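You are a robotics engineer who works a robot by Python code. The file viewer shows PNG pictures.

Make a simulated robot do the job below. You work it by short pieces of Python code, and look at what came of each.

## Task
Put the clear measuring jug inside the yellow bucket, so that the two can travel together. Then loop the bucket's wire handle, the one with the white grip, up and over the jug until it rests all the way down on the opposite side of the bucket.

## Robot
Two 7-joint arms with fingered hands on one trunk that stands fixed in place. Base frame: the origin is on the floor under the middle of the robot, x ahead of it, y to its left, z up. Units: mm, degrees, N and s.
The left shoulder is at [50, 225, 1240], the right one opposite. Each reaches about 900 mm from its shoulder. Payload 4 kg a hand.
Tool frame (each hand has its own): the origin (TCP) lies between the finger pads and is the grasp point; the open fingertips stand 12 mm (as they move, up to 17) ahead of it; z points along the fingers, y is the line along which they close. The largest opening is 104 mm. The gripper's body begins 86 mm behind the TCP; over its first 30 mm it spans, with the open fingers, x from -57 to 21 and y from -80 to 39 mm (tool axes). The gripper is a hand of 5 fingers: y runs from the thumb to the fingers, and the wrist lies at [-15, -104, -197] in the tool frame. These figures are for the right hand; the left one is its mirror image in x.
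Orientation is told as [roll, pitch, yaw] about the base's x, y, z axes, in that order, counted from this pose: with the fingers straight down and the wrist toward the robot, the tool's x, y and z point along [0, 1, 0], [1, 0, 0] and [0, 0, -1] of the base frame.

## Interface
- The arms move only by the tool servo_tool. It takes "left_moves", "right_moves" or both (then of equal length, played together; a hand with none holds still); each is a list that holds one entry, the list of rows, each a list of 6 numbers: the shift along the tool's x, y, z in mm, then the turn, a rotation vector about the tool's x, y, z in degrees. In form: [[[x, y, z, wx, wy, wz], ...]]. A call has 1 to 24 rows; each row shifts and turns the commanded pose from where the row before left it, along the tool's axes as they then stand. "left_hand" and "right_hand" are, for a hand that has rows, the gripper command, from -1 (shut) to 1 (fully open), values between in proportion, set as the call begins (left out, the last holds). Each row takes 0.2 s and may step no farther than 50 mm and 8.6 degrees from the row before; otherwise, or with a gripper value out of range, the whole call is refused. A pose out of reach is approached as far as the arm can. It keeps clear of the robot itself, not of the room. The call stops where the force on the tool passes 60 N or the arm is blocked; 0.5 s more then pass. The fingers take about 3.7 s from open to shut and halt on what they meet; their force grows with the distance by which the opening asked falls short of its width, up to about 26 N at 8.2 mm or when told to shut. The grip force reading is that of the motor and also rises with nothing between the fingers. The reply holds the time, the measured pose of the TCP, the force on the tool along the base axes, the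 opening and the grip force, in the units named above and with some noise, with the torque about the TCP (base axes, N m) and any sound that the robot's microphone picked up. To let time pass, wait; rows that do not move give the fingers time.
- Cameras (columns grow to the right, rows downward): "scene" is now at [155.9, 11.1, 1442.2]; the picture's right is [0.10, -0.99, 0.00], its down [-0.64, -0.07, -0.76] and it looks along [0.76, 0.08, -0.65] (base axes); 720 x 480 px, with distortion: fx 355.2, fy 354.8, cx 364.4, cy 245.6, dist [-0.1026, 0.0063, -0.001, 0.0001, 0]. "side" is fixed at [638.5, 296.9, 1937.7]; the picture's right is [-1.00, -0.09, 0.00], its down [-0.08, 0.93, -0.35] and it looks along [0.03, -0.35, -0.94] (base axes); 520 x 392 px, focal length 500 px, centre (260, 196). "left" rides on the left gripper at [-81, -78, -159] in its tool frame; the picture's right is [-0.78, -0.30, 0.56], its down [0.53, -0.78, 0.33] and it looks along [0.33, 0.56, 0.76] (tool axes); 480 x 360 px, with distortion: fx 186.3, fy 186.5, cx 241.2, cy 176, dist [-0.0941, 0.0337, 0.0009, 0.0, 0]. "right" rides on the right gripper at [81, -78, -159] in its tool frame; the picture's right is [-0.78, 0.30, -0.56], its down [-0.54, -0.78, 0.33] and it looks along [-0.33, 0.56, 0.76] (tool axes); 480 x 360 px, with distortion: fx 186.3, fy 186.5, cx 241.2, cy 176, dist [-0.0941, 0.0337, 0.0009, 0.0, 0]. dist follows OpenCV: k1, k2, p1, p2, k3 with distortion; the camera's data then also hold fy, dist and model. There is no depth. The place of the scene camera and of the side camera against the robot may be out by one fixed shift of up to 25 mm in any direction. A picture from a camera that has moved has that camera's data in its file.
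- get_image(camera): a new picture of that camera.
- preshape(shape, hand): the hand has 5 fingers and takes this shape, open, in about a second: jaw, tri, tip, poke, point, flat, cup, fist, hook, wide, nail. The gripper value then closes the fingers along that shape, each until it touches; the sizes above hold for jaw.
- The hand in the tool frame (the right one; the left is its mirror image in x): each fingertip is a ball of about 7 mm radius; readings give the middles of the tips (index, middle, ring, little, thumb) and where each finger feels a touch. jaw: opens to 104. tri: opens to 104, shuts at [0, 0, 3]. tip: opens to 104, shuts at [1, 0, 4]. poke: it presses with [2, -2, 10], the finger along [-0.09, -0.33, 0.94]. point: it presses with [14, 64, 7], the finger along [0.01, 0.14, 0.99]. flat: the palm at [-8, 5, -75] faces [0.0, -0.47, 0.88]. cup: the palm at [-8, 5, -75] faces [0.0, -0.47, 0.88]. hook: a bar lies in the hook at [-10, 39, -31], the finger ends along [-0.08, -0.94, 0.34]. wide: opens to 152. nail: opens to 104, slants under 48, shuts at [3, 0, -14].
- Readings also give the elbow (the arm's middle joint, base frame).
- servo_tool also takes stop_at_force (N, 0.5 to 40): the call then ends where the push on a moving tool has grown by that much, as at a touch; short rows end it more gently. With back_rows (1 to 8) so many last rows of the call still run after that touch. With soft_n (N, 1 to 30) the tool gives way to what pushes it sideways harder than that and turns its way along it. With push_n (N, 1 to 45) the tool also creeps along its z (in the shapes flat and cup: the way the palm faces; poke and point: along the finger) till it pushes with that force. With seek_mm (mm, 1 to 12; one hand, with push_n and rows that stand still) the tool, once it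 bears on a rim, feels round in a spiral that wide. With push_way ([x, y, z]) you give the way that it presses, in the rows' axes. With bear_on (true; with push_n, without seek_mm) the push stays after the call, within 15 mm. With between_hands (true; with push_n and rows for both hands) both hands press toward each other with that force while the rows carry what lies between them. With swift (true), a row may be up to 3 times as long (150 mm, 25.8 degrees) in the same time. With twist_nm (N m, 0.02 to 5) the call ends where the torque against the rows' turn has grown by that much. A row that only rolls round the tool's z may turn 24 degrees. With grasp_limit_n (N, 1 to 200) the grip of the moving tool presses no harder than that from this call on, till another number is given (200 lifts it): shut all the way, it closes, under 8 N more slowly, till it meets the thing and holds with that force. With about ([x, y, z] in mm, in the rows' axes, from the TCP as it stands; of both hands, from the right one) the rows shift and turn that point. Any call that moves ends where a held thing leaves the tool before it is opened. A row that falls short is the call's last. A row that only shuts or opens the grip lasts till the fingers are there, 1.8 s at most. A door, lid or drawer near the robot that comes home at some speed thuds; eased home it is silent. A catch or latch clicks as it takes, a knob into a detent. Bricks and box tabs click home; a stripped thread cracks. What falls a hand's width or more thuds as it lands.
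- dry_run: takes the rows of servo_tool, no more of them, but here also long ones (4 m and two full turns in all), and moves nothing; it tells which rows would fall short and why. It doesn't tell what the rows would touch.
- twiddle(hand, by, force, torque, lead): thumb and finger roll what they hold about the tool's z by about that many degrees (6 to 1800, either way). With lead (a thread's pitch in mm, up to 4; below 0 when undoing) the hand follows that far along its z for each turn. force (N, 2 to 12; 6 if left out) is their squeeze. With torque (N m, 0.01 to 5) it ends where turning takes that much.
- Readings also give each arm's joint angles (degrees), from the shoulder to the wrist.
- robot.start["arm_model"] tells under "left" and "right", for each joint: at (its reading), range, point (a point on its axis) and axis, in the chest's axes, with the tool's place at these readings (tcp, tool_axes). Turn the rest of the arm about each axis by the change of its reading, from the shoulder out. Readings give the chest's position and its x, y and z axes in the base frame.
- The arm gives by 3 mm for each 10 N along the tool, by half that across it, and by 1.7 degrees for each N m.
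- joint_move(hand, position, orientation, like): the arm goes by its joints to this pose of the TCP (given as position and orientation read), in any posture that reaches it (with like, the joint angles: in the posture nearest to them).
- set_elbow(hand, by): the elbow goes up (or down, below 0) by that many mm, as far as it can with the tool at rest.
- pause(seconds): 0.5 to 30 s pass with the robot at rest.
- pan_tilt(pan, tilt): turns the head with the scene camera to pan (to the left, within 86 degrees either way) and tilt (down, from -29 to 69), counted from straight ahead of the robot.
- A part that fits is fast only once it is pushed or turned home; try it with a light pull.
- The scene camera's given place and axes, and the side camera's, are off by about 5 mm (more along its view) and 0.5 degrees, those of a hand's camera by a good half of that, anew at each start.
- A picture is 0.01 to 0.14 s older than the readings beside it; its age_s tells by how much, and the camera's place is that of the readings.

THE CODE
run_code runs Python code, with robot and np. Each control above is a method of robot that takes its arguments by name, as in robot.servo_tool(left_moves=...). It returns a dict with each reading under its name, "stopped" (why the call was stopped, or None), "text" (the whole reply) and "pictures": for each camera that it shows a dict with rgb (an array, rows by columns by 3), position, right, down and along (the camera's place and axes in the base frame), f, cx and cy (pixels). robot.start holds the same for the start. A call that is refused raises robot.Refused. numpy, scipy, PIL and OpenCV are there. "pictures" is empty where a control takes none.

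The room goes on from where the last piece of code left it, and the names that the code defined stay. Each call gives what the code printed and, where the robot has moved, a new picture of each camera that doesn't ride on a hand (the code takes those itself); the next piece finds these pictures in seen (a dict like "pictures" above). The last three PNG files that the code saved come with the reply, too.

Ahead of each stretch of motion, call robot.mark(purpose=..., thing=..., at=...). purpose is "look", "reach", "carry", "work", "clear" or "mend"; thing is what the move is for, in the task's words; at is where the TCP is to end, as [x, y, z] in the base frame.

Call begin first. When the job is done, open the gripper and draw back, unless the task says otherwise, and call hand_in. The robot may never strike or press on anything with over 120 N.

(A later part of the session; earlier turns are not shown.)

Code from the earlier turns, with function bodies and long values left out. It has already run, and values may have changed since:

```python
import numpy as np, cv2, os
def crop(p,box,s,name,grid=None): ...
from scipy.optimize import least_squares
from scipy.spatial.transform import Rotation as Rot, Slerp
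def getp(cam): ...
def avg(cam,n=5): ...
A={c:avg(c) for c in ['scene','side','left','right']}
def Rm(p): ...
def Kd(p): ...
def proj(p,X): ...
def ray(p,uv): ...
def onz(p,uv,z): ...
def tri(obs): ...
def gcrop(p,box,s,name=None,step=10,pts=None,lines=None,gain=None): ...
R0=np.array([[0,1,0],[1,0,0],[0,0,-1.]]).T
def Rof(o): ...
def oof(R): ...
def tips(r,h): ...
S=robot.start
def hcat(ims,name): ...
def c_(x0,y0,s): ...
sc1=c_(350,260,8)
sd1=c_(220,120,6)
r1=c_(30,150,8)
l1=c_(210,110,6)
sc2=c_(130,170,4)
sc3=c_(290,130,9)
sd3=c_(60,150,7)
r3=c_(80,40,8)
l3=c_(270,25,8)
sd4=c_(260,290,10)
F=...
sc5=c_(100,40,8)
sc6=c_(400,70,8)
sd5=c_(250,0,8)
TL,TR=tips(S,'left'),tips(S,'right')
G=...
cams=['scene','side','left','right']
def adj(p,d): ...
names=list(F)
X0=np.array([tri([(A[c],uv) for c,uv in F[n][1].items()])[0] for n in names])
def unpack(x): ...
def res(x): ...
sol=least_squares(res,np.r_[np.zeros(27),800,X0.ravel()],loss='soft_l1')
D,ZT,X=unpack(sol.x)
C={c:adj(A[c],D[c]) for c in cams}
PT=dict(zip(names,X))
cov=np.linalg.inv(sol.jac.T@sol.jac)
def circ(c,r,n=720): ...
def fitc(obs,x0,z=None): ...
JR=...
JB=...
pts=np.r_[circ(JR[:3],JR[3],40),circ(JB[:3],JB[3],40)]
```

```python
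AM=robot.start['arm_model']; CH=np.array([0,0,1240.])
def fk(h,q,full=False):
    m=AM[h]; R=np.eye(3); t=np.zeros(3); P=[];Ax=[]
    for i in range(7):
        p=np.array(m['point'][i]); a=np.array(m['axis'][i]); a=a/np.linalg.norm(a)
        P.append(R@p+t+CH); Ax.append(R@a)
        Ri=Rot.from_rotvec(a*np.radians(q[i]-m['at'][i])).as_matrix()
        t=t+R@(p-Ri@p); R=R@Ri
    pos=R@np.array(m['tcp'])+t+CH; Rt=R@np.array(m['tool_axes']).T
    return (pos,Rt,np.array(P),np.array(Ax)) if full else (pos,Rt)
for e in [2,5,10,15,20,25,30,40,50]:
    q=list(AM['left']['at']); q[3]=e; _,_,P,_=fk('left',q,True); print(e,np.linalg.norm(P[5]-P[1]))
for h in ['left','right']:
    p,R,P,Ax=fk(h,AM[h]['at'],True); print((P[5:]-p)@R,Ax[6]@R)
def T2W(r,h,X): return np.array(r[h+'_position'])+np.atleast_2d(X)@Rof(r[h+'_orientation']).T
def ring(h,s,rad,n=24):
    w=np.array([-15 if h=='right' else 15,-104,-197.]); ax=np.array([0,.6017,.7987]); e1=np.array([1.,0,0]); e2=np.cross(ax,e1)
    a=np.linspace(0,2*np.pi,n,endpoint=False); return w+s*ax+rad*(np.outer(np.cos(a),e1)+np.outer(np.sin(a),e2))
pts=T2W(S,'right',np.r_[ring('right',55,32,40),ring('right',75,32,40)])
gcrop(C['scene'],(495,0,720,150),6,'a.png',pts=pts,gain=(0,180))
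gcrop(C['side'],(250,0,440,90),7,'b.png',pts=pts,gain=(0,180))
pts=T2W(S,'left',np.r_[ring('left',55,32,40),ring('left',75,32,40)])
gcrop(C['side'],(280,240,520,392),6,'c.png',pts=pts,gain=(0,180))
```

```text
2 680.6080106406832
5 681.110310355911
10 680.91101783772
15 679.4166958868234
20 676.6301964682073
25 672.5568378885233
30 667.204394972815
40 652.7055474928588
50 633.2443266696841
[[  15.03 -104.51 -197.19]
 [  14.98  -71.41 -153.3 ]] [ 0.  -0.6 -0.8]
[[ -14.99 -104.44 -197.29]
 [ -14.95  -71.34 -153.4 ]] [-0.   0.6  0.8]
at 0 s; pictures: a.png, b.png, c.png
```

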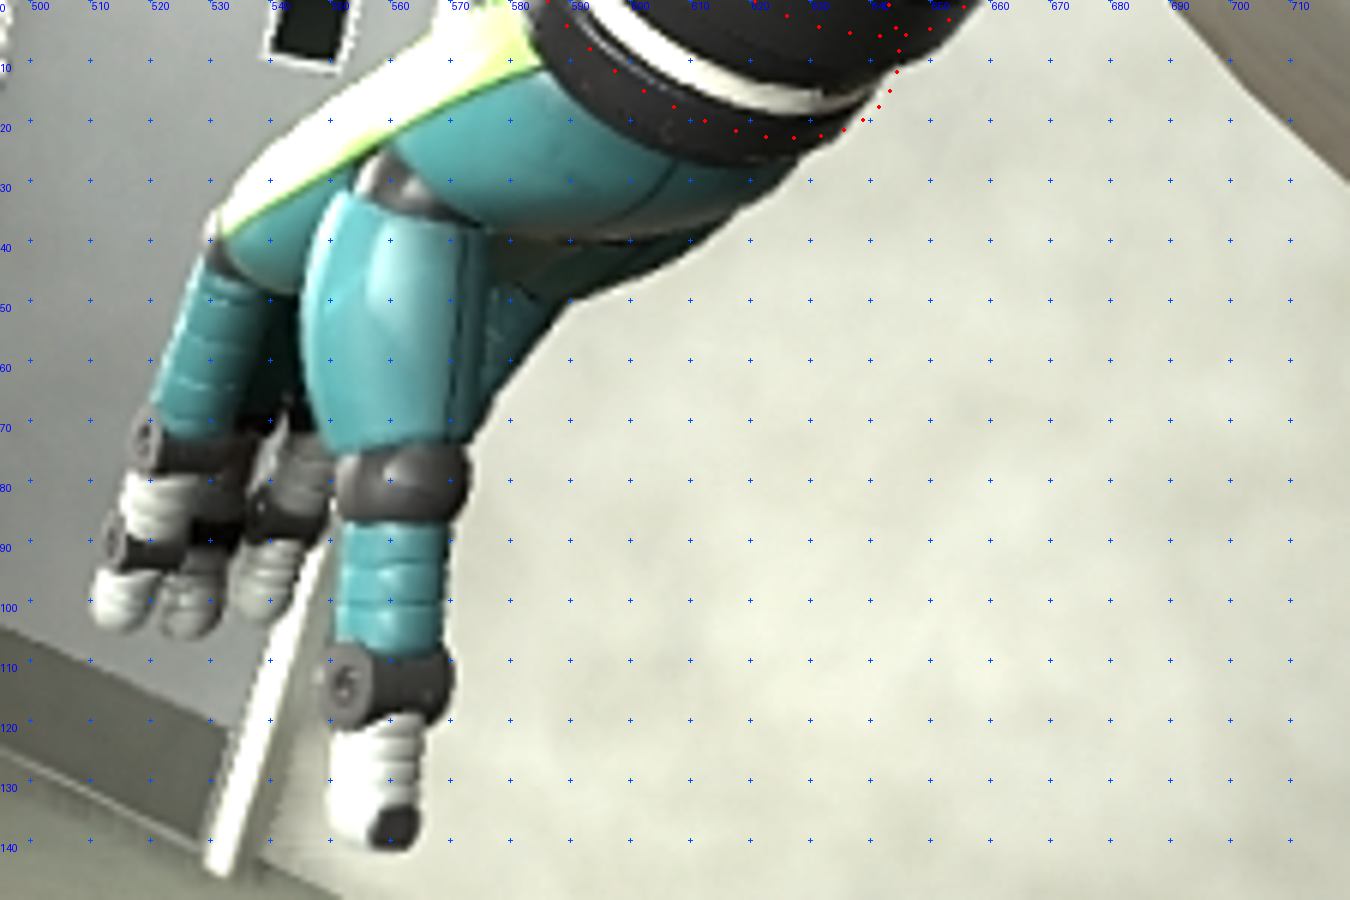

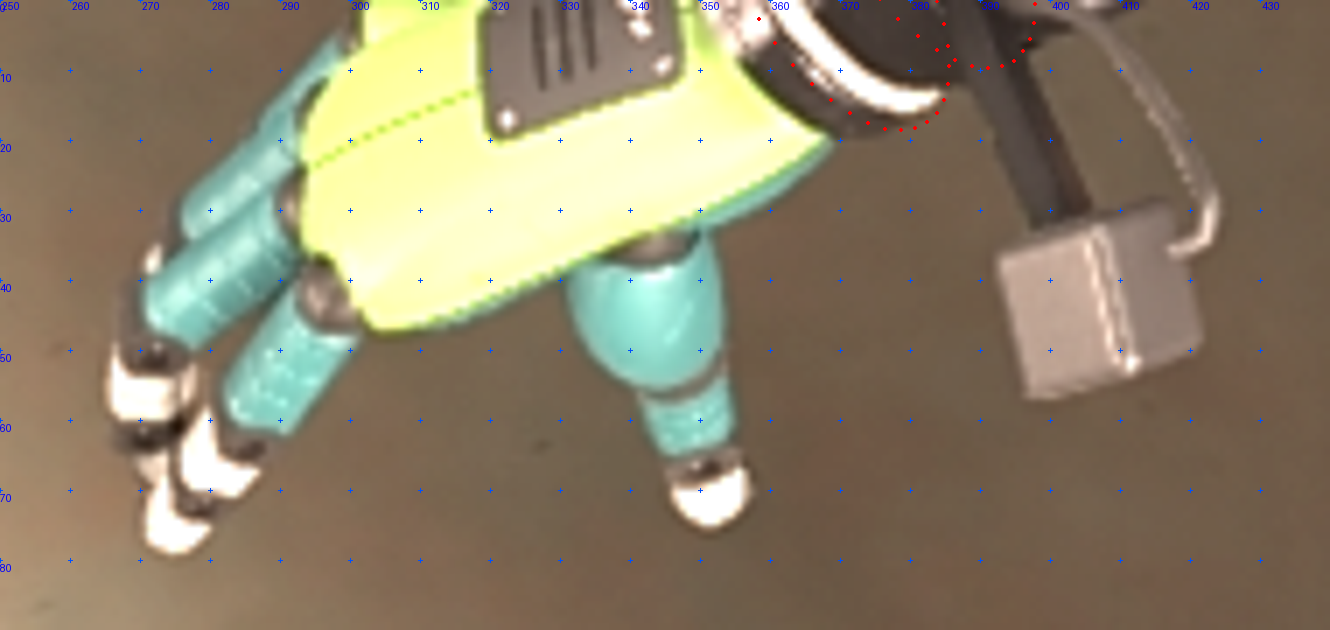

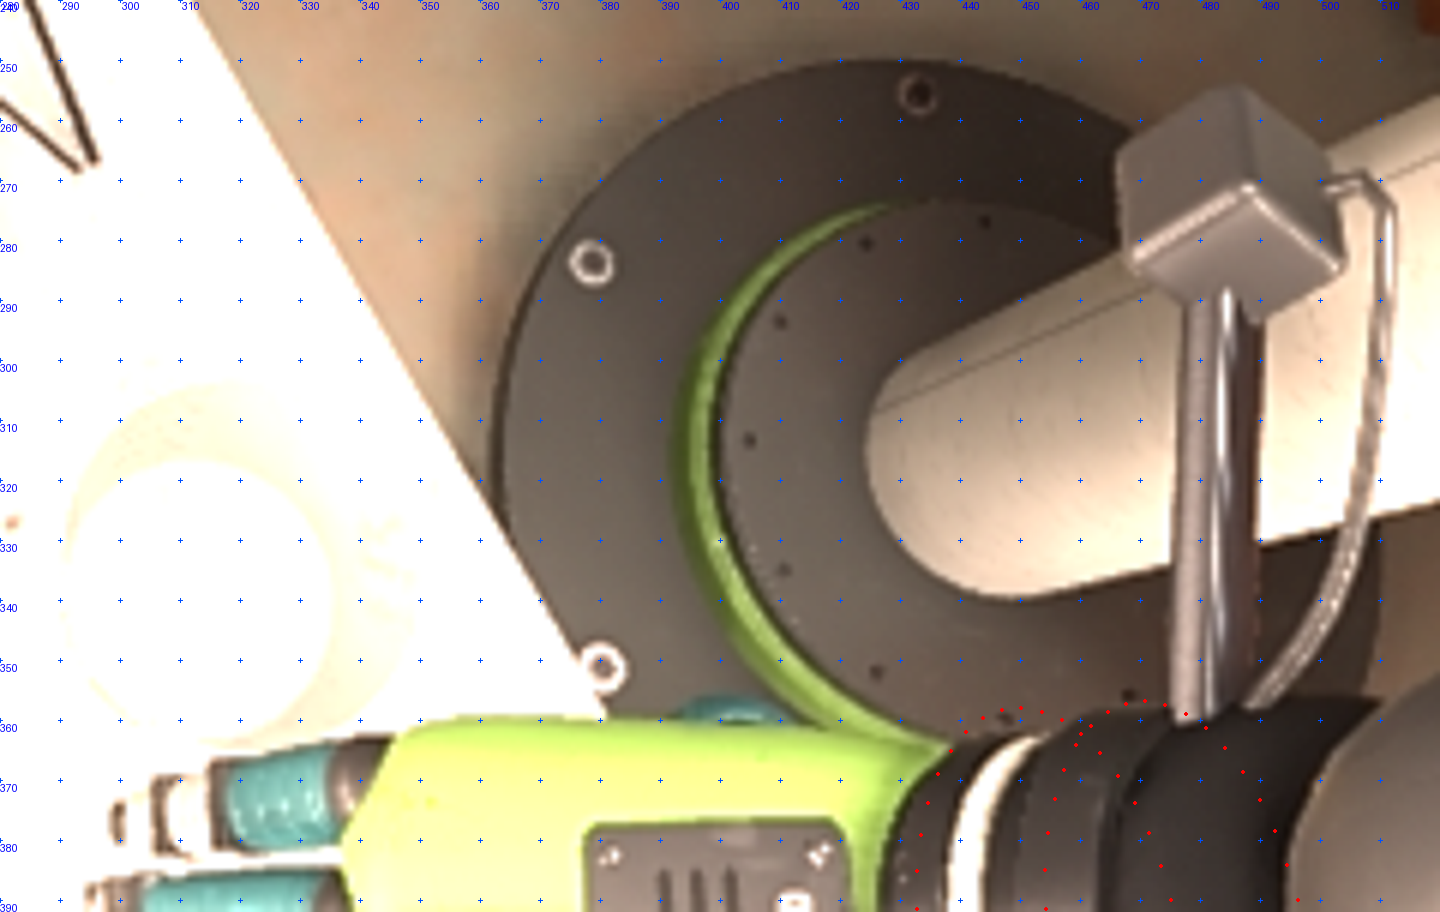

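```python
s7=c_(495,0,6); d7=c_(250,0,7); r7=c_(0,0,3)
J={'tCMC':[(385,185),(657,232),(905,615)],'tMCP':[(403,480),(683,370),(755,728)],'tIP':[(390,683),(708,470),(685,770)],
'iMCP':[(240,245),(328,290),(875,430)],'iPIP':[(180,440),(245,425),(775,475)],'iDIP':[(140,545),(190,500),None]}
for n,(a,b,c) in J.items():
    o=[(C['scene'],s7(*a)),(C['side'],d7(*b))]+([(C['right'],r7(*c))] if c else [])
    X_,e=tri(o); print(n,(X_-S['right_position'])@Rof(S['right_orientation']),e)
BC=np.array([861.2,46.0])
def pol(W): 
    W=np.atleast_2d(W); d=W[:,:2]-BC; return np.c_[np.hypot(*d.T),np.degrees(np.arctan2(d[:,1],d[:,0]))%360,W[:,2]]
print('spout',pol(tri([(C['side'],sd3(368,132)),(C['scene'],sc3(1240,192)),(C['right'],r3(1105,525)),(C['left'],l3(750,97))])[0]))
print('rim outer',pol(onz(C['side'],[sd3(*a) for a in [(570,1133),(700,1127),(330,1073),(1166,520),(1130,780),(76,640),(650,88),(368,132),(210,282)]],1066)))
print('rim inner',pol(onz(C['side'],[sd3(*a) for a in [(570,1108),(700,1097),(850,1043),(1000,932),(1100,760)]],1066)))
print('wire',pol(onz(C['side'],[sd3(*a) for a in [(1190,560),(1186,700),(1135,840),(1070,940),(720,1158),(600,1170),(400,1135),(220,1025),(125,900),(1160,420)]],1047)))
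print('grip edges',pol(onz(C['side'],[sd3(*a) for a in [(930,1113),(897,1058),(1072,1022),(778,1198)]],1044)))
print('rib',pol(tri([(C['scene'],sc3(773,850)),(C['right'],r3(412,788)),(C['left'],l3(833,800))])[0]))
print('lug',pol(tri([(C['scene'],sc3(1046,738)),(C['right'],r3(622,845)),(C['left'],l3(1010,603))])[0]))
def Rhp(yaw,tilt,roll=0):
    # heading yaw, fingers tilted forward from straight down by tilt, roll about the heading
    return Rot.from_euler('ZXY',[yaw,roll,-tilt],degrees=True).as_matrix()@R0
def row(p0,Ra,p1,Rb): return list(Ra.T@(np.array(p1)-p0))+list(Rot.from_matrix(Ra.T@Rb).as_rotvec(degrees=True))
SH={'left':np.array([50,225,1240.]),'right':np.array([50,-225,1240.])}
WR={'left':np.array([15,-104.5,-197.2]),'right':np.array([-15,-104.5,-197.2])}
def wd(h,p,R): return np.linalg.norm(p+R@WR[h]-SH[h])
pL,RL=np.array(S['left_position']),Rof(S['left_orientation'])
for x in [785,795,800,805,810,840]:
    p=np.array([x,52,935.]);R=Rhp(-10,0)
    r=robot.dry_run(left_moves=[[row(pL,RL,p,R)]]); print(x,wd('left',p,R),r['text'])
print(r.keys())
```

```text
tCMC [ 14.3  -29.47 -99.43] [array([ 0.6, -0.6]), array([-0.5,  1.2]), array([1.3, 1.2])]
tMCP [  6.73 -43.59 -52.47] [array([-2.5,  0.9]), array([ 0.2, -1.4]), array([0.6, 1.2])]
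tIP [  4.34 -53.43 -19.29] [array([-3.7,  0.9]), array([-0.5, -3.2]), array([-2.1,  2.4])]
iMCP [ 11.1   31.88 -79.15] [array([-0.6, -1. ]), array([-0.5,  1.2]), array([1.5, 2.5])]
iPIP [  9.78  43.94 -35.22] [array([-2.1,  1.5]), array([1. , 0.6]), array([ 4. , -0.2])]
iDIP [  7.33  55.7  -10.42] [array([-1.4,  0.7]), array([ 0.2, -1.3])]
spout [[ 152.12  307.22 1065.66]]
rim outer [[ 141.06   94.54 1066.  ]
 [ 142.77  107.38 1066.  ]
 [ 140.98   69.11 1066.  ]
 [ 141.42  191.89 1066.  ]
 [ 143.1   163.6  1066.  ]
 [ 140.48   11.91 1066.  ]
 [ 139.93  276.73 1066.  ]
 [ 149.46  307.31 1066.  ]
 [ 143.33  329.97 1066.  ]]
rim inner [[ 135.03   94.3  1066.  ]
 [ 135.57  107.81 1066.  ]
 [ 136.    124.1  1066.  ]
 [ 136.75  143.22 1066.  ]
 [ 133.98  164.43 1066.  ]]
wire [[ 146.23  189.65 1047.  ]
 [ 148.07  174.76 1047.  ]
 [ 147.87  159.57 1047.  ]
 [ 147.88  147.79 1047.  ]
 [ 148.05  107.67 1047.  ]
 [ 147.56   96.07 1047.  ]
 [ 147.27   75.96 1047.  ]
 [ 147.9    54.28 1047.  ]
 [ 148.43   37.8  1047.  ]
 [ 145.9   205.53 1047.  ]]
grip edges [[ 157.    127.31 1044.  ]
 [ 140.6   127.17 1044.  ]
 [ 161.72  142.27 1044.  ]
 [ 160.83  112.02 1044.  ]]
rib [[ 134.8   187.4  1006.58]]
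lug [[ 141.63  212.85 1032.85]]
785 658.8459910635784 every row is in reach
left fingertips at the last pose, as now bent (base frame): [[842.0, 37.0, 932.0], [846.0, 53.0, 931.0], [850.0, 70.0, 935.0], [849.0, 85.0, 954.0], [728.0, 63.0, 933.0]]
795 668.4847688542001 every row is in reach
left fingertips at the last pose, as now bent (base frame): [[852.0, 37.0, 932.0], [856.0, 53.0, 931.0], [860.0, 70.0, 935.0], [859.0, 85.0, 954.0], [738.0, 63.0, 933.0]]
800 673.3081087546813 every row is in reach
left fingertips at the last pose, as now bent (base frame): [[857.0, 37.0, 932.0], [861.0, 53.0, 931.0], [865.0, 70.0, 935.0], [864.0, 85.0, 954.0], [743.0, 63.0, 933.0]]
805 678.1340077297097 every row is in reach
left fingertips at the last pose, as now bent (base frame): [[862.0, 37.0, 932.0], [866.0, 53.0, 931.0], [870.0, 70.0, 935.0], [869.0, 85.0, 954.0], [748.0, 63.0, 933.0]]
810 682.9624115310521 left hand would fall short: row 1 (row 1: joint 7 at its end (1 is at the shoulder); short by 5.0 mm and 0.0 degrees; no clear posture reaches the last pose from here; it does with the tool turned by [-5.0, -30.0, 0.0] degrees about the base axes)
left fingertips at the last pose, as now bent (base frame): [[867.0, 37.0, 932.0], [871.0, 53.0, 931.0], [875.0, 70.0, 935.0], [874.0, 85.0, 954.0], [753.0, 63.0, 933.0]]
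840 711.9825800627596 left hand would fall short: row 1 (row 1: joint 7 at its end (1 is at the shoulder); short by 44.0 mm and 1.0 degrees; no clear posture reaches the last pose from here)
left fingertips at the last pose, as now bent (base frame): [[897.0, 37.0, 932.0], [901.0, 53.0, 931.0], [905.0, 70.0, 935.0], [904.0, 85.0, 954.0], [783.0, 63.0, 933.0]]
dict_keys(['stopped', 'text', 'left hand would fall short', 'left fingertips at the last pose, as now bent (base frame)', 'pictures'])
at 0 s; pictures: scene, side
```

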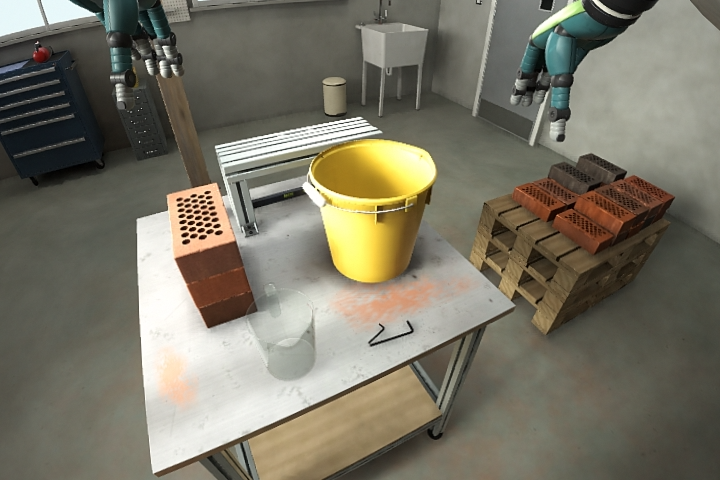

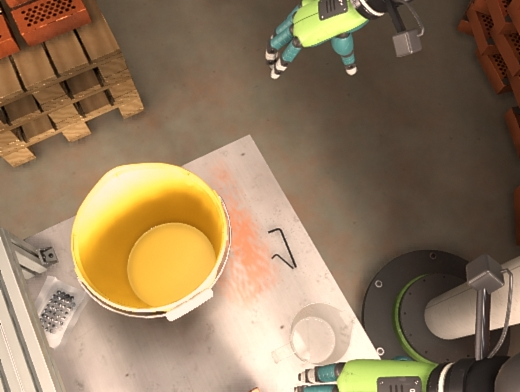

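```python
from scipy.interpolate import PchipInterpolator, CubicSpline
CMD={h:(np.array(S[h+'_position']),Rof(S[h+'_orientation'])) for h in ['left','right']}
def spline(start,wps,n,ease=True):
    W=[start]+list(wps); P=np.array([w[0] for w in W],float); Rs=Rot.from_matrix([w[1] for w in W])
    ang=np.degrees((Rs[1:]*Rs[:-1].inv()).magnitude())
    s=np.r_[0,np.cumsum(np.maximum(np.linalg.norm(np.diff(P,axis=0),axis=1),ang*3)+1e-6)]
    t=np.arange(1,n+1)/n
    if ease: t=0.25*t+0.75*(1-np.cos(np.pi*t))/2
    ss=np.minimum(t*s[-1],s[-1]); pp=PchipInterpolator(s,P)(ss); RR=Slerp(s,Rs)(ss).as_matrix()
    return list(zip(pp,RR))
def rows(start,path):
    out=[];p,R=start
    for q,Q in path: out.append([float(v) for v in row(p,R,q,Q)]); p,R=np.array(q,float),Q
    return out
def show(r,hs=('left','right')):
    print('t',r.get('clock'),'stopped',r['stopped'])
    for l in r['text'].split('\n'):
        if any(l.startswith(h) for h in hs) or not l.startswith(('left','right','chest','head','clock')): print('  ',l)
def dry(**paths):
    a={h+'_moves':[rows(CMD[h],p)] for h,p in paths.items()}
    for h,p in paths.items():
        m=np.array(a[h+'_moves'][0]); print(h,'max step',np.linalg.norm(m[:,:3],axis=1).max().round(1),np.linalg.norm(m[:,3:],axis=1).max().round(1),'wrist dist max',round(max(wd(h,*w) for w in p),1))
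    print(robot.dry_run(**a)['text'])
def go(left=None,right=None,**kw):
    global LAST
    paths={h:p for h,p in [('left',left),('right',right)] if p is not None}
    r=robot.servo_tool(**{h+'_moves':[rows(CMD[h],p)] for h,p in paths.items()},**kw); LAST=r
    for h,p in paths.items():
        m=(np.array(r[h+'_position']),Rof(r[h+'_orientation']))
        print(h,'err',m[0]-p[-1][0],Rot.from_matrix(m[1]@p[-1][1].T).as_rotvec(degrees=True))
        CMD[h]=m if r['stopped'] else (np.array(p[-1][0],float),p[-1][1])
    show(r,tuple(paths)); return r
def bp(r,ang,z,c=None):
    c=BC if c is None else c
    return np.array([c[0]+r*np.cos(np.radians(ang)),c[1]+r*np.sin(np.radians(ang)),z])
# corrected pictures
DT={h:(Rof(S[h+'_orientation']).T@D[h][:3],Rof(S[h+'_orientation']).T@D[h][3:]) for h in ['left','right']}
def pic(c,n=3):
    p=avg(c,n)
    if c in DT:
        M=Rm(p).T@Rm(A[c]); return adj(p,np.r_[M@D[c][:3],M@D[c][3:]])
    return adj(p,D[c])
Rp=Rhp(20,20)
pathR=spline(CMD['right'],[(bp(156,200,1115),Rp),(bp(142,200,1066),Rp),(bp(128,200,1020),Rp)],13)
dry(right=pathR)
pts=np.r_[circ([*BC,1020],129,90),circ([*BC,805],105,60),circ([*BC,1050],132.5,90)]
gcrop(C['scene'],(290,130,450,290),7,'a.png',pts=pts,step=0)
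```

```text
right max step 39.5 3.7 wrist dist max 567.0
every row is in reach
right fingertips at the last pose, as now bent (base frame): [[792.0, 27.0, 1038.0], [799.0, 11.0, 1038.0], [803.0, -5.0, 1041.0], [800.0, -22.0, 1059.0], [690.0, -17.0, 999.0]]
at 0 s; pictures: scene, side, a.png
```

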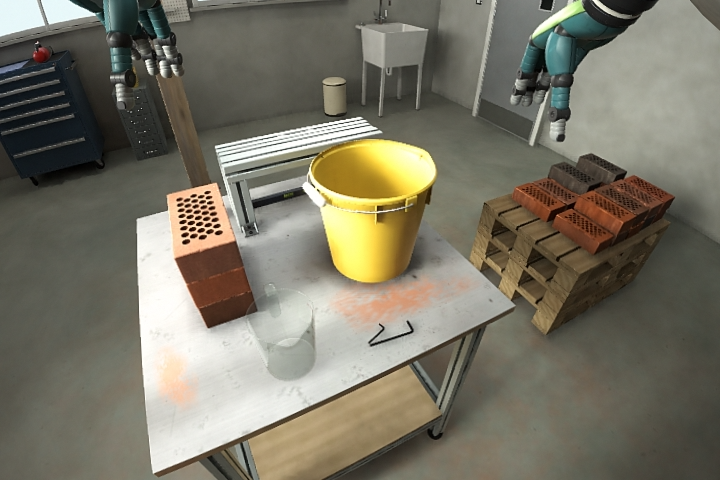

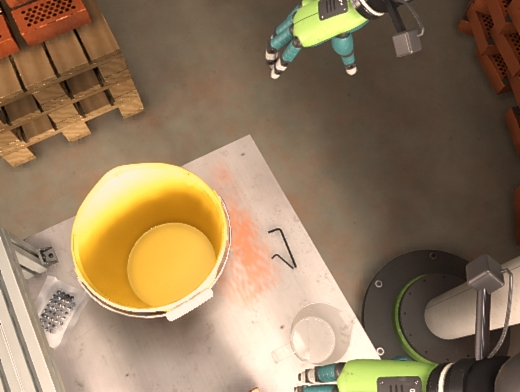

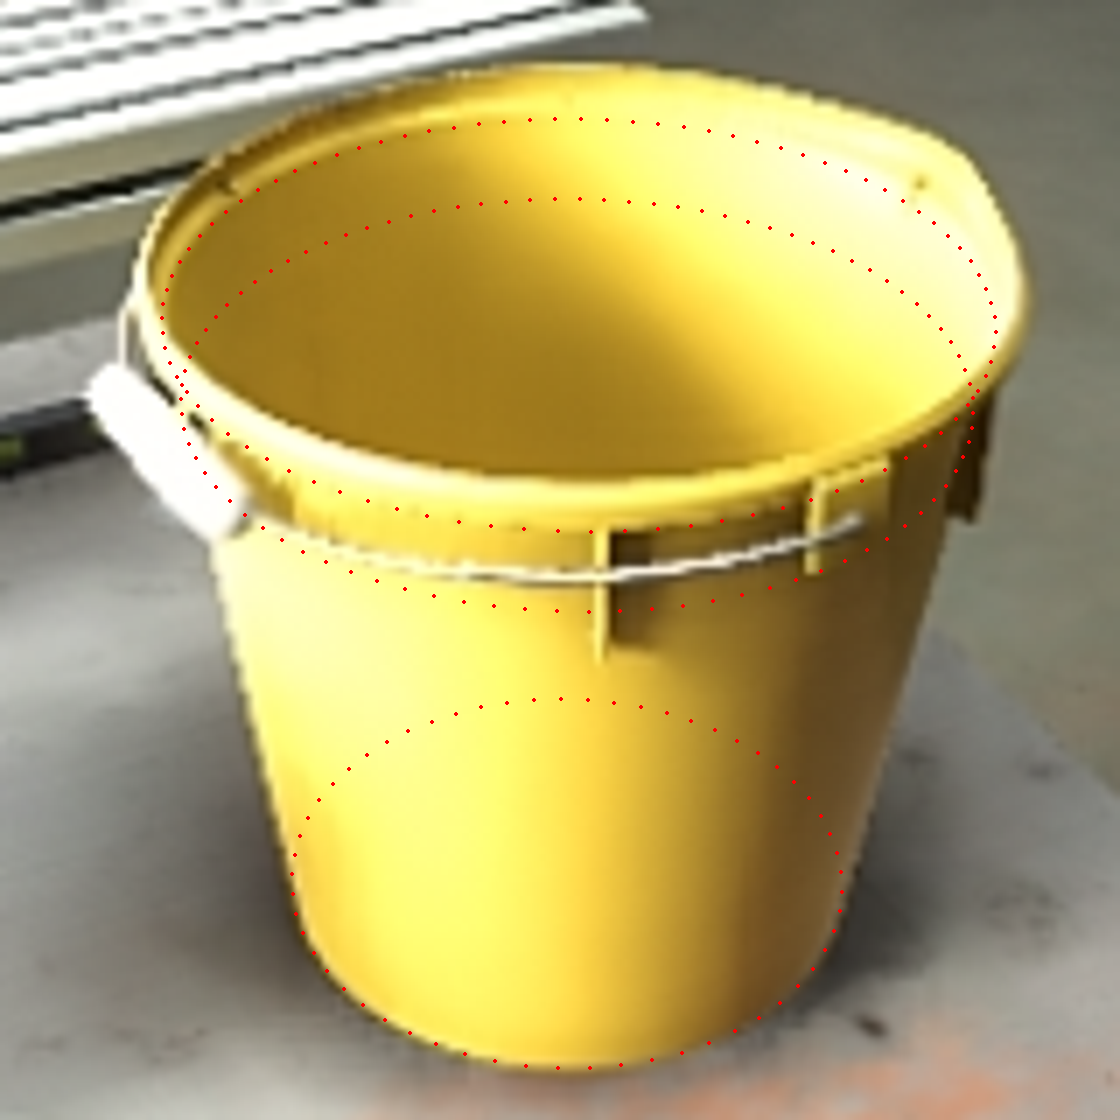

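```python
robot.mark(purpose="reach",thing="yellow bucket",at=[round(float(v)) for v in pathR[-1][0]])
r=go(right=pathR,right_hand=0.0)
B={c:pic(c) for c in cams}
TRp=tips(r,'right')
gcrop(B['right'],(0,0,480,360),3,'a.png',step=0,pts=np.r_[TRp,circ([*BC,1066],139,120),[PT['pivN'],PT['gripN'],PT['gripF'],PT['spoutmark'],PT['mark2']]])
hcat([gcrop(B['scene'],(290,110,470,290),4,pts=TRp,step=0),gcrop(B['side'],(130,130,310,310),4,pts=TRp,step=0)],'b.png')
gcrop(B['left'],(280,20,480,170),6,'c.png',pts=TRp,step=0)
```

```text
right err [ 0.68 -1.02  0.6 ] [-0.25  0.12 -0.17]
t 3.1 stopped None
   right_position: [741.6, 1.2, 1020.6]
   right_orientation: [-0.2, -19.8, 19.9]
   right_ft_force: [-0.4, 0.2, 0.3]
   right_torque: [0.03, -0.01, 0.02]
   right_finger_gap: 51.7
   right_grip_force: 0.1
   right_shape: jaw
   right_fingertips: [[6.6, 33.5, 4.2], [-11.0, 32.5, 3.8], [-27.2, 33.7, 0.4], [-42.2, 36.1, -12.2], [-0.3, -34.0, 3.3]]
   right_joint angles: [80.3, 19.7, -86.0, 74.0, 39.1, -44.9, 52.8]
   right_elbow: [383.8, -325.1, 1185.8]
   right joints allow a turn about the tool's z of: [100.0, -20.0]
at 3 s; pictures: scene, side, a.png, b.png, c.png
```

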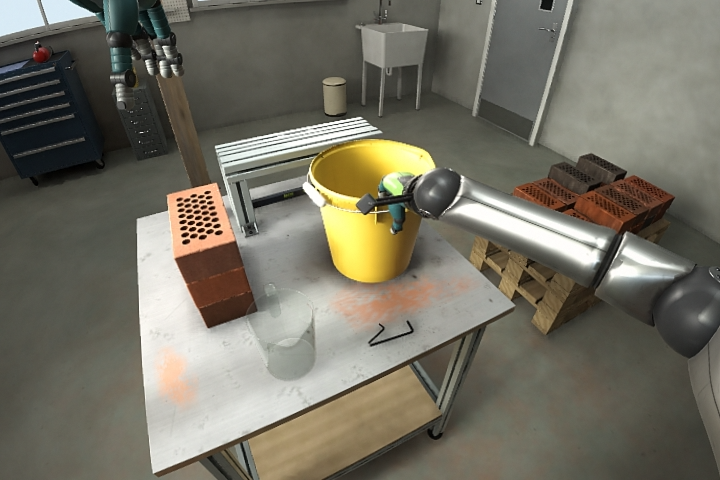

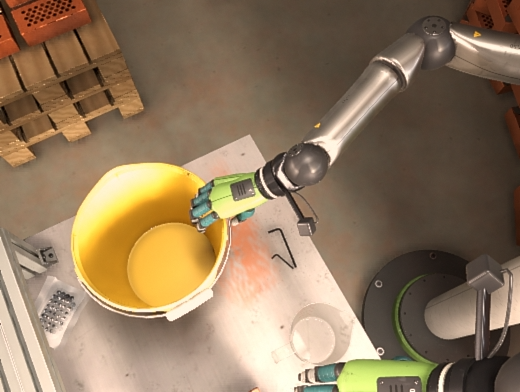

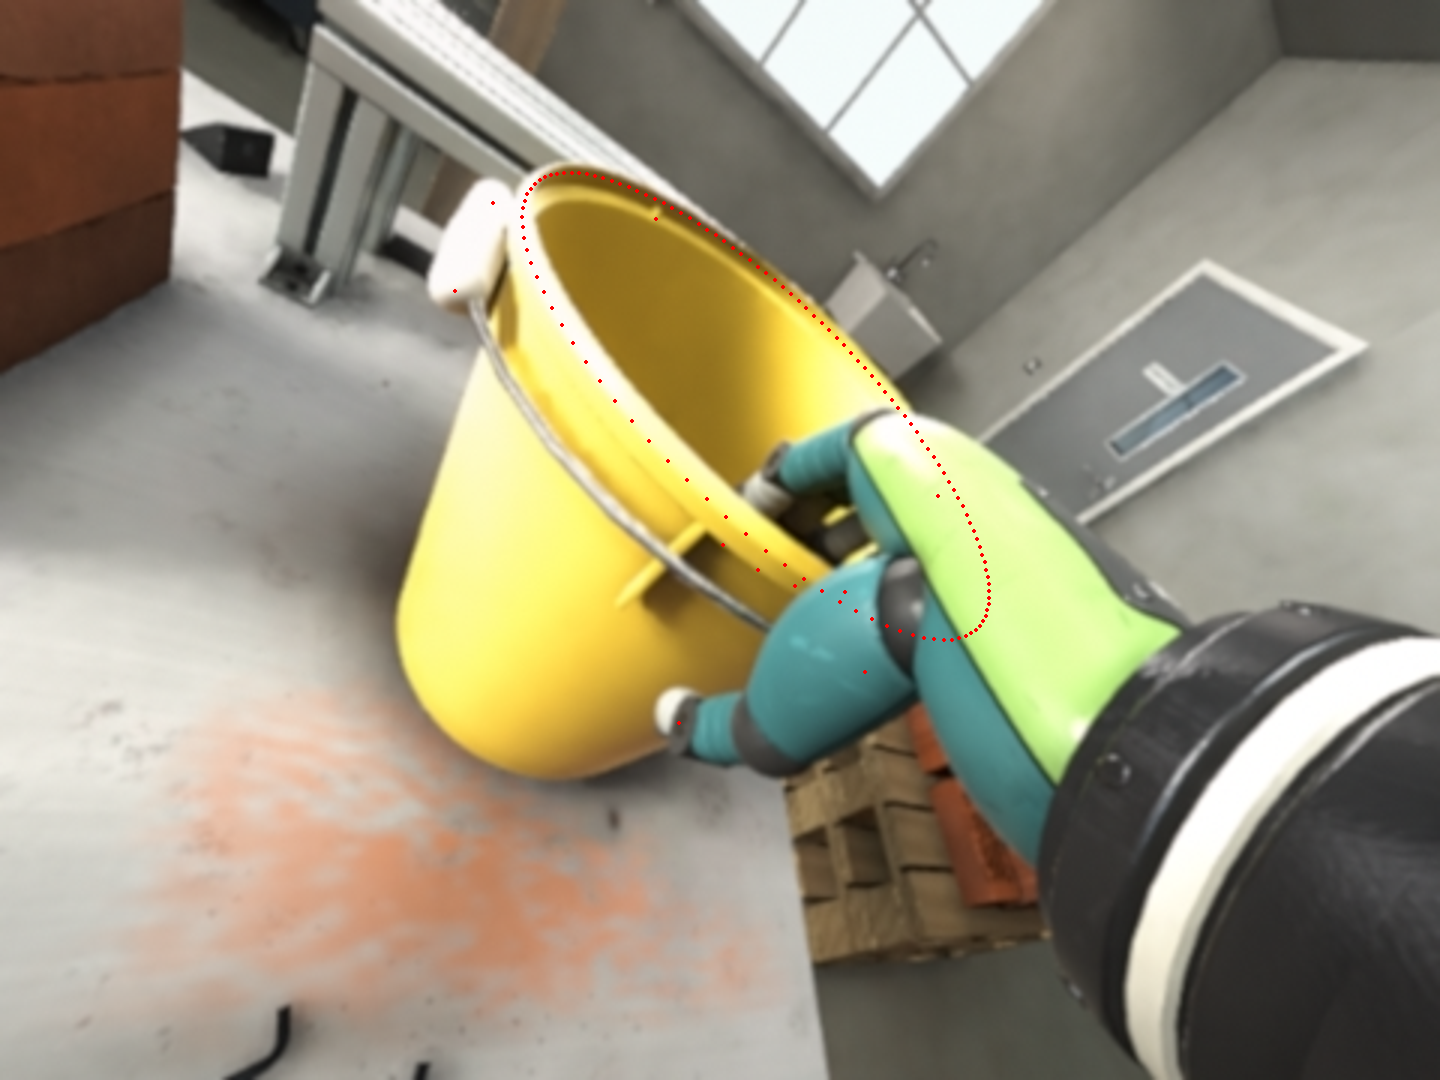

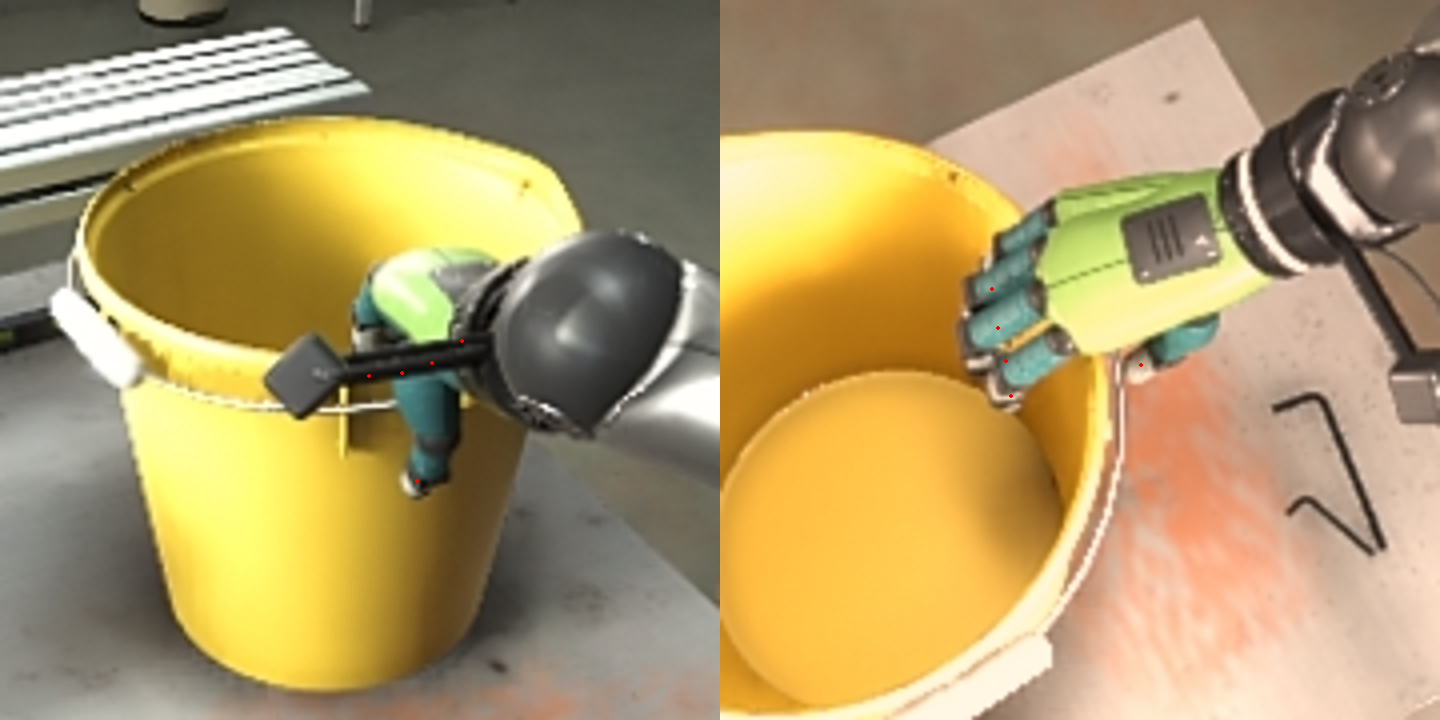

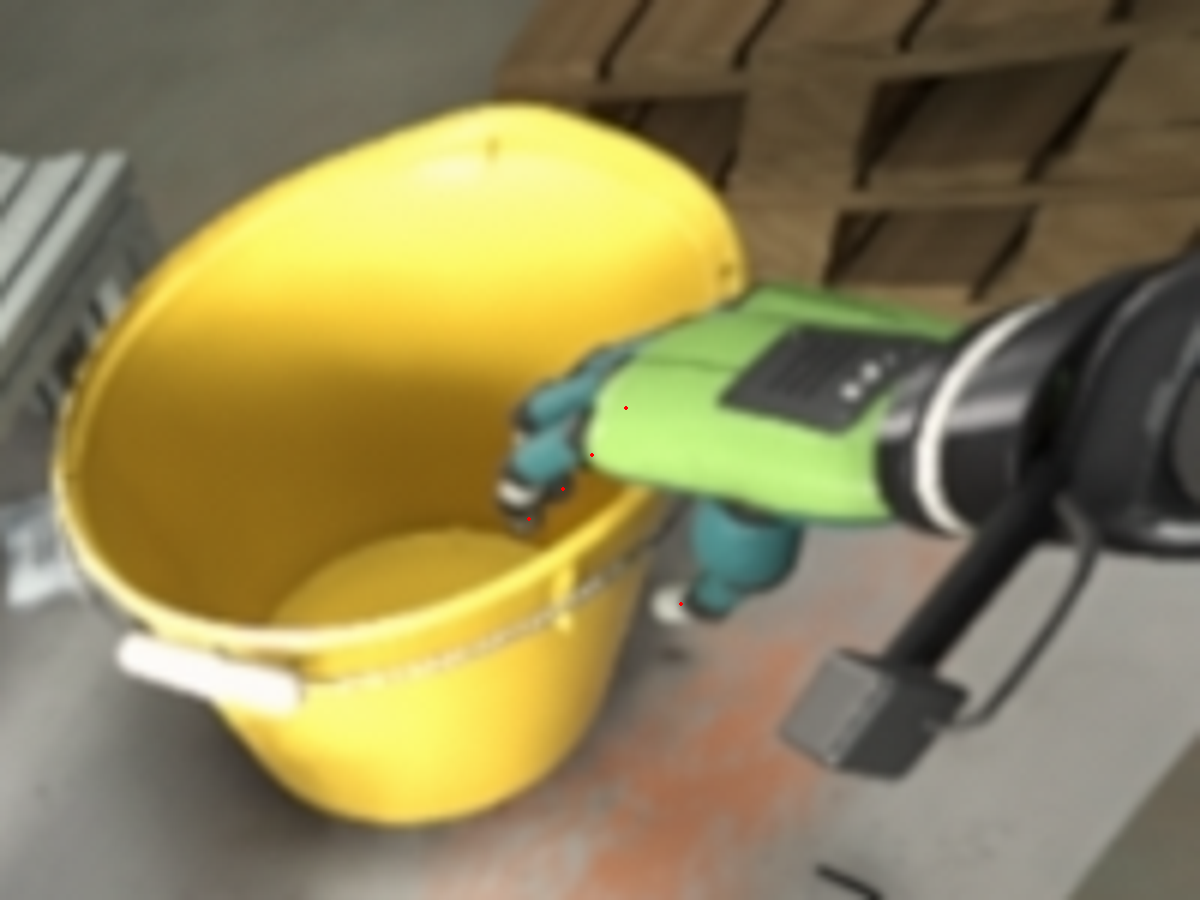

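```python
SB=r
gcrop(B['right'],(130,45,270,215),7,'a.png')
hcat([gcrop(B['side'],(215,170,275,230),12),gcrop(A['side'],(305,0,365,40),12)],'b.png')
gcrop(B['right'],(40,80,230,360),4,'c.png')
```

```text
at 3 s; pictures: a.png, b.png, c.png
```

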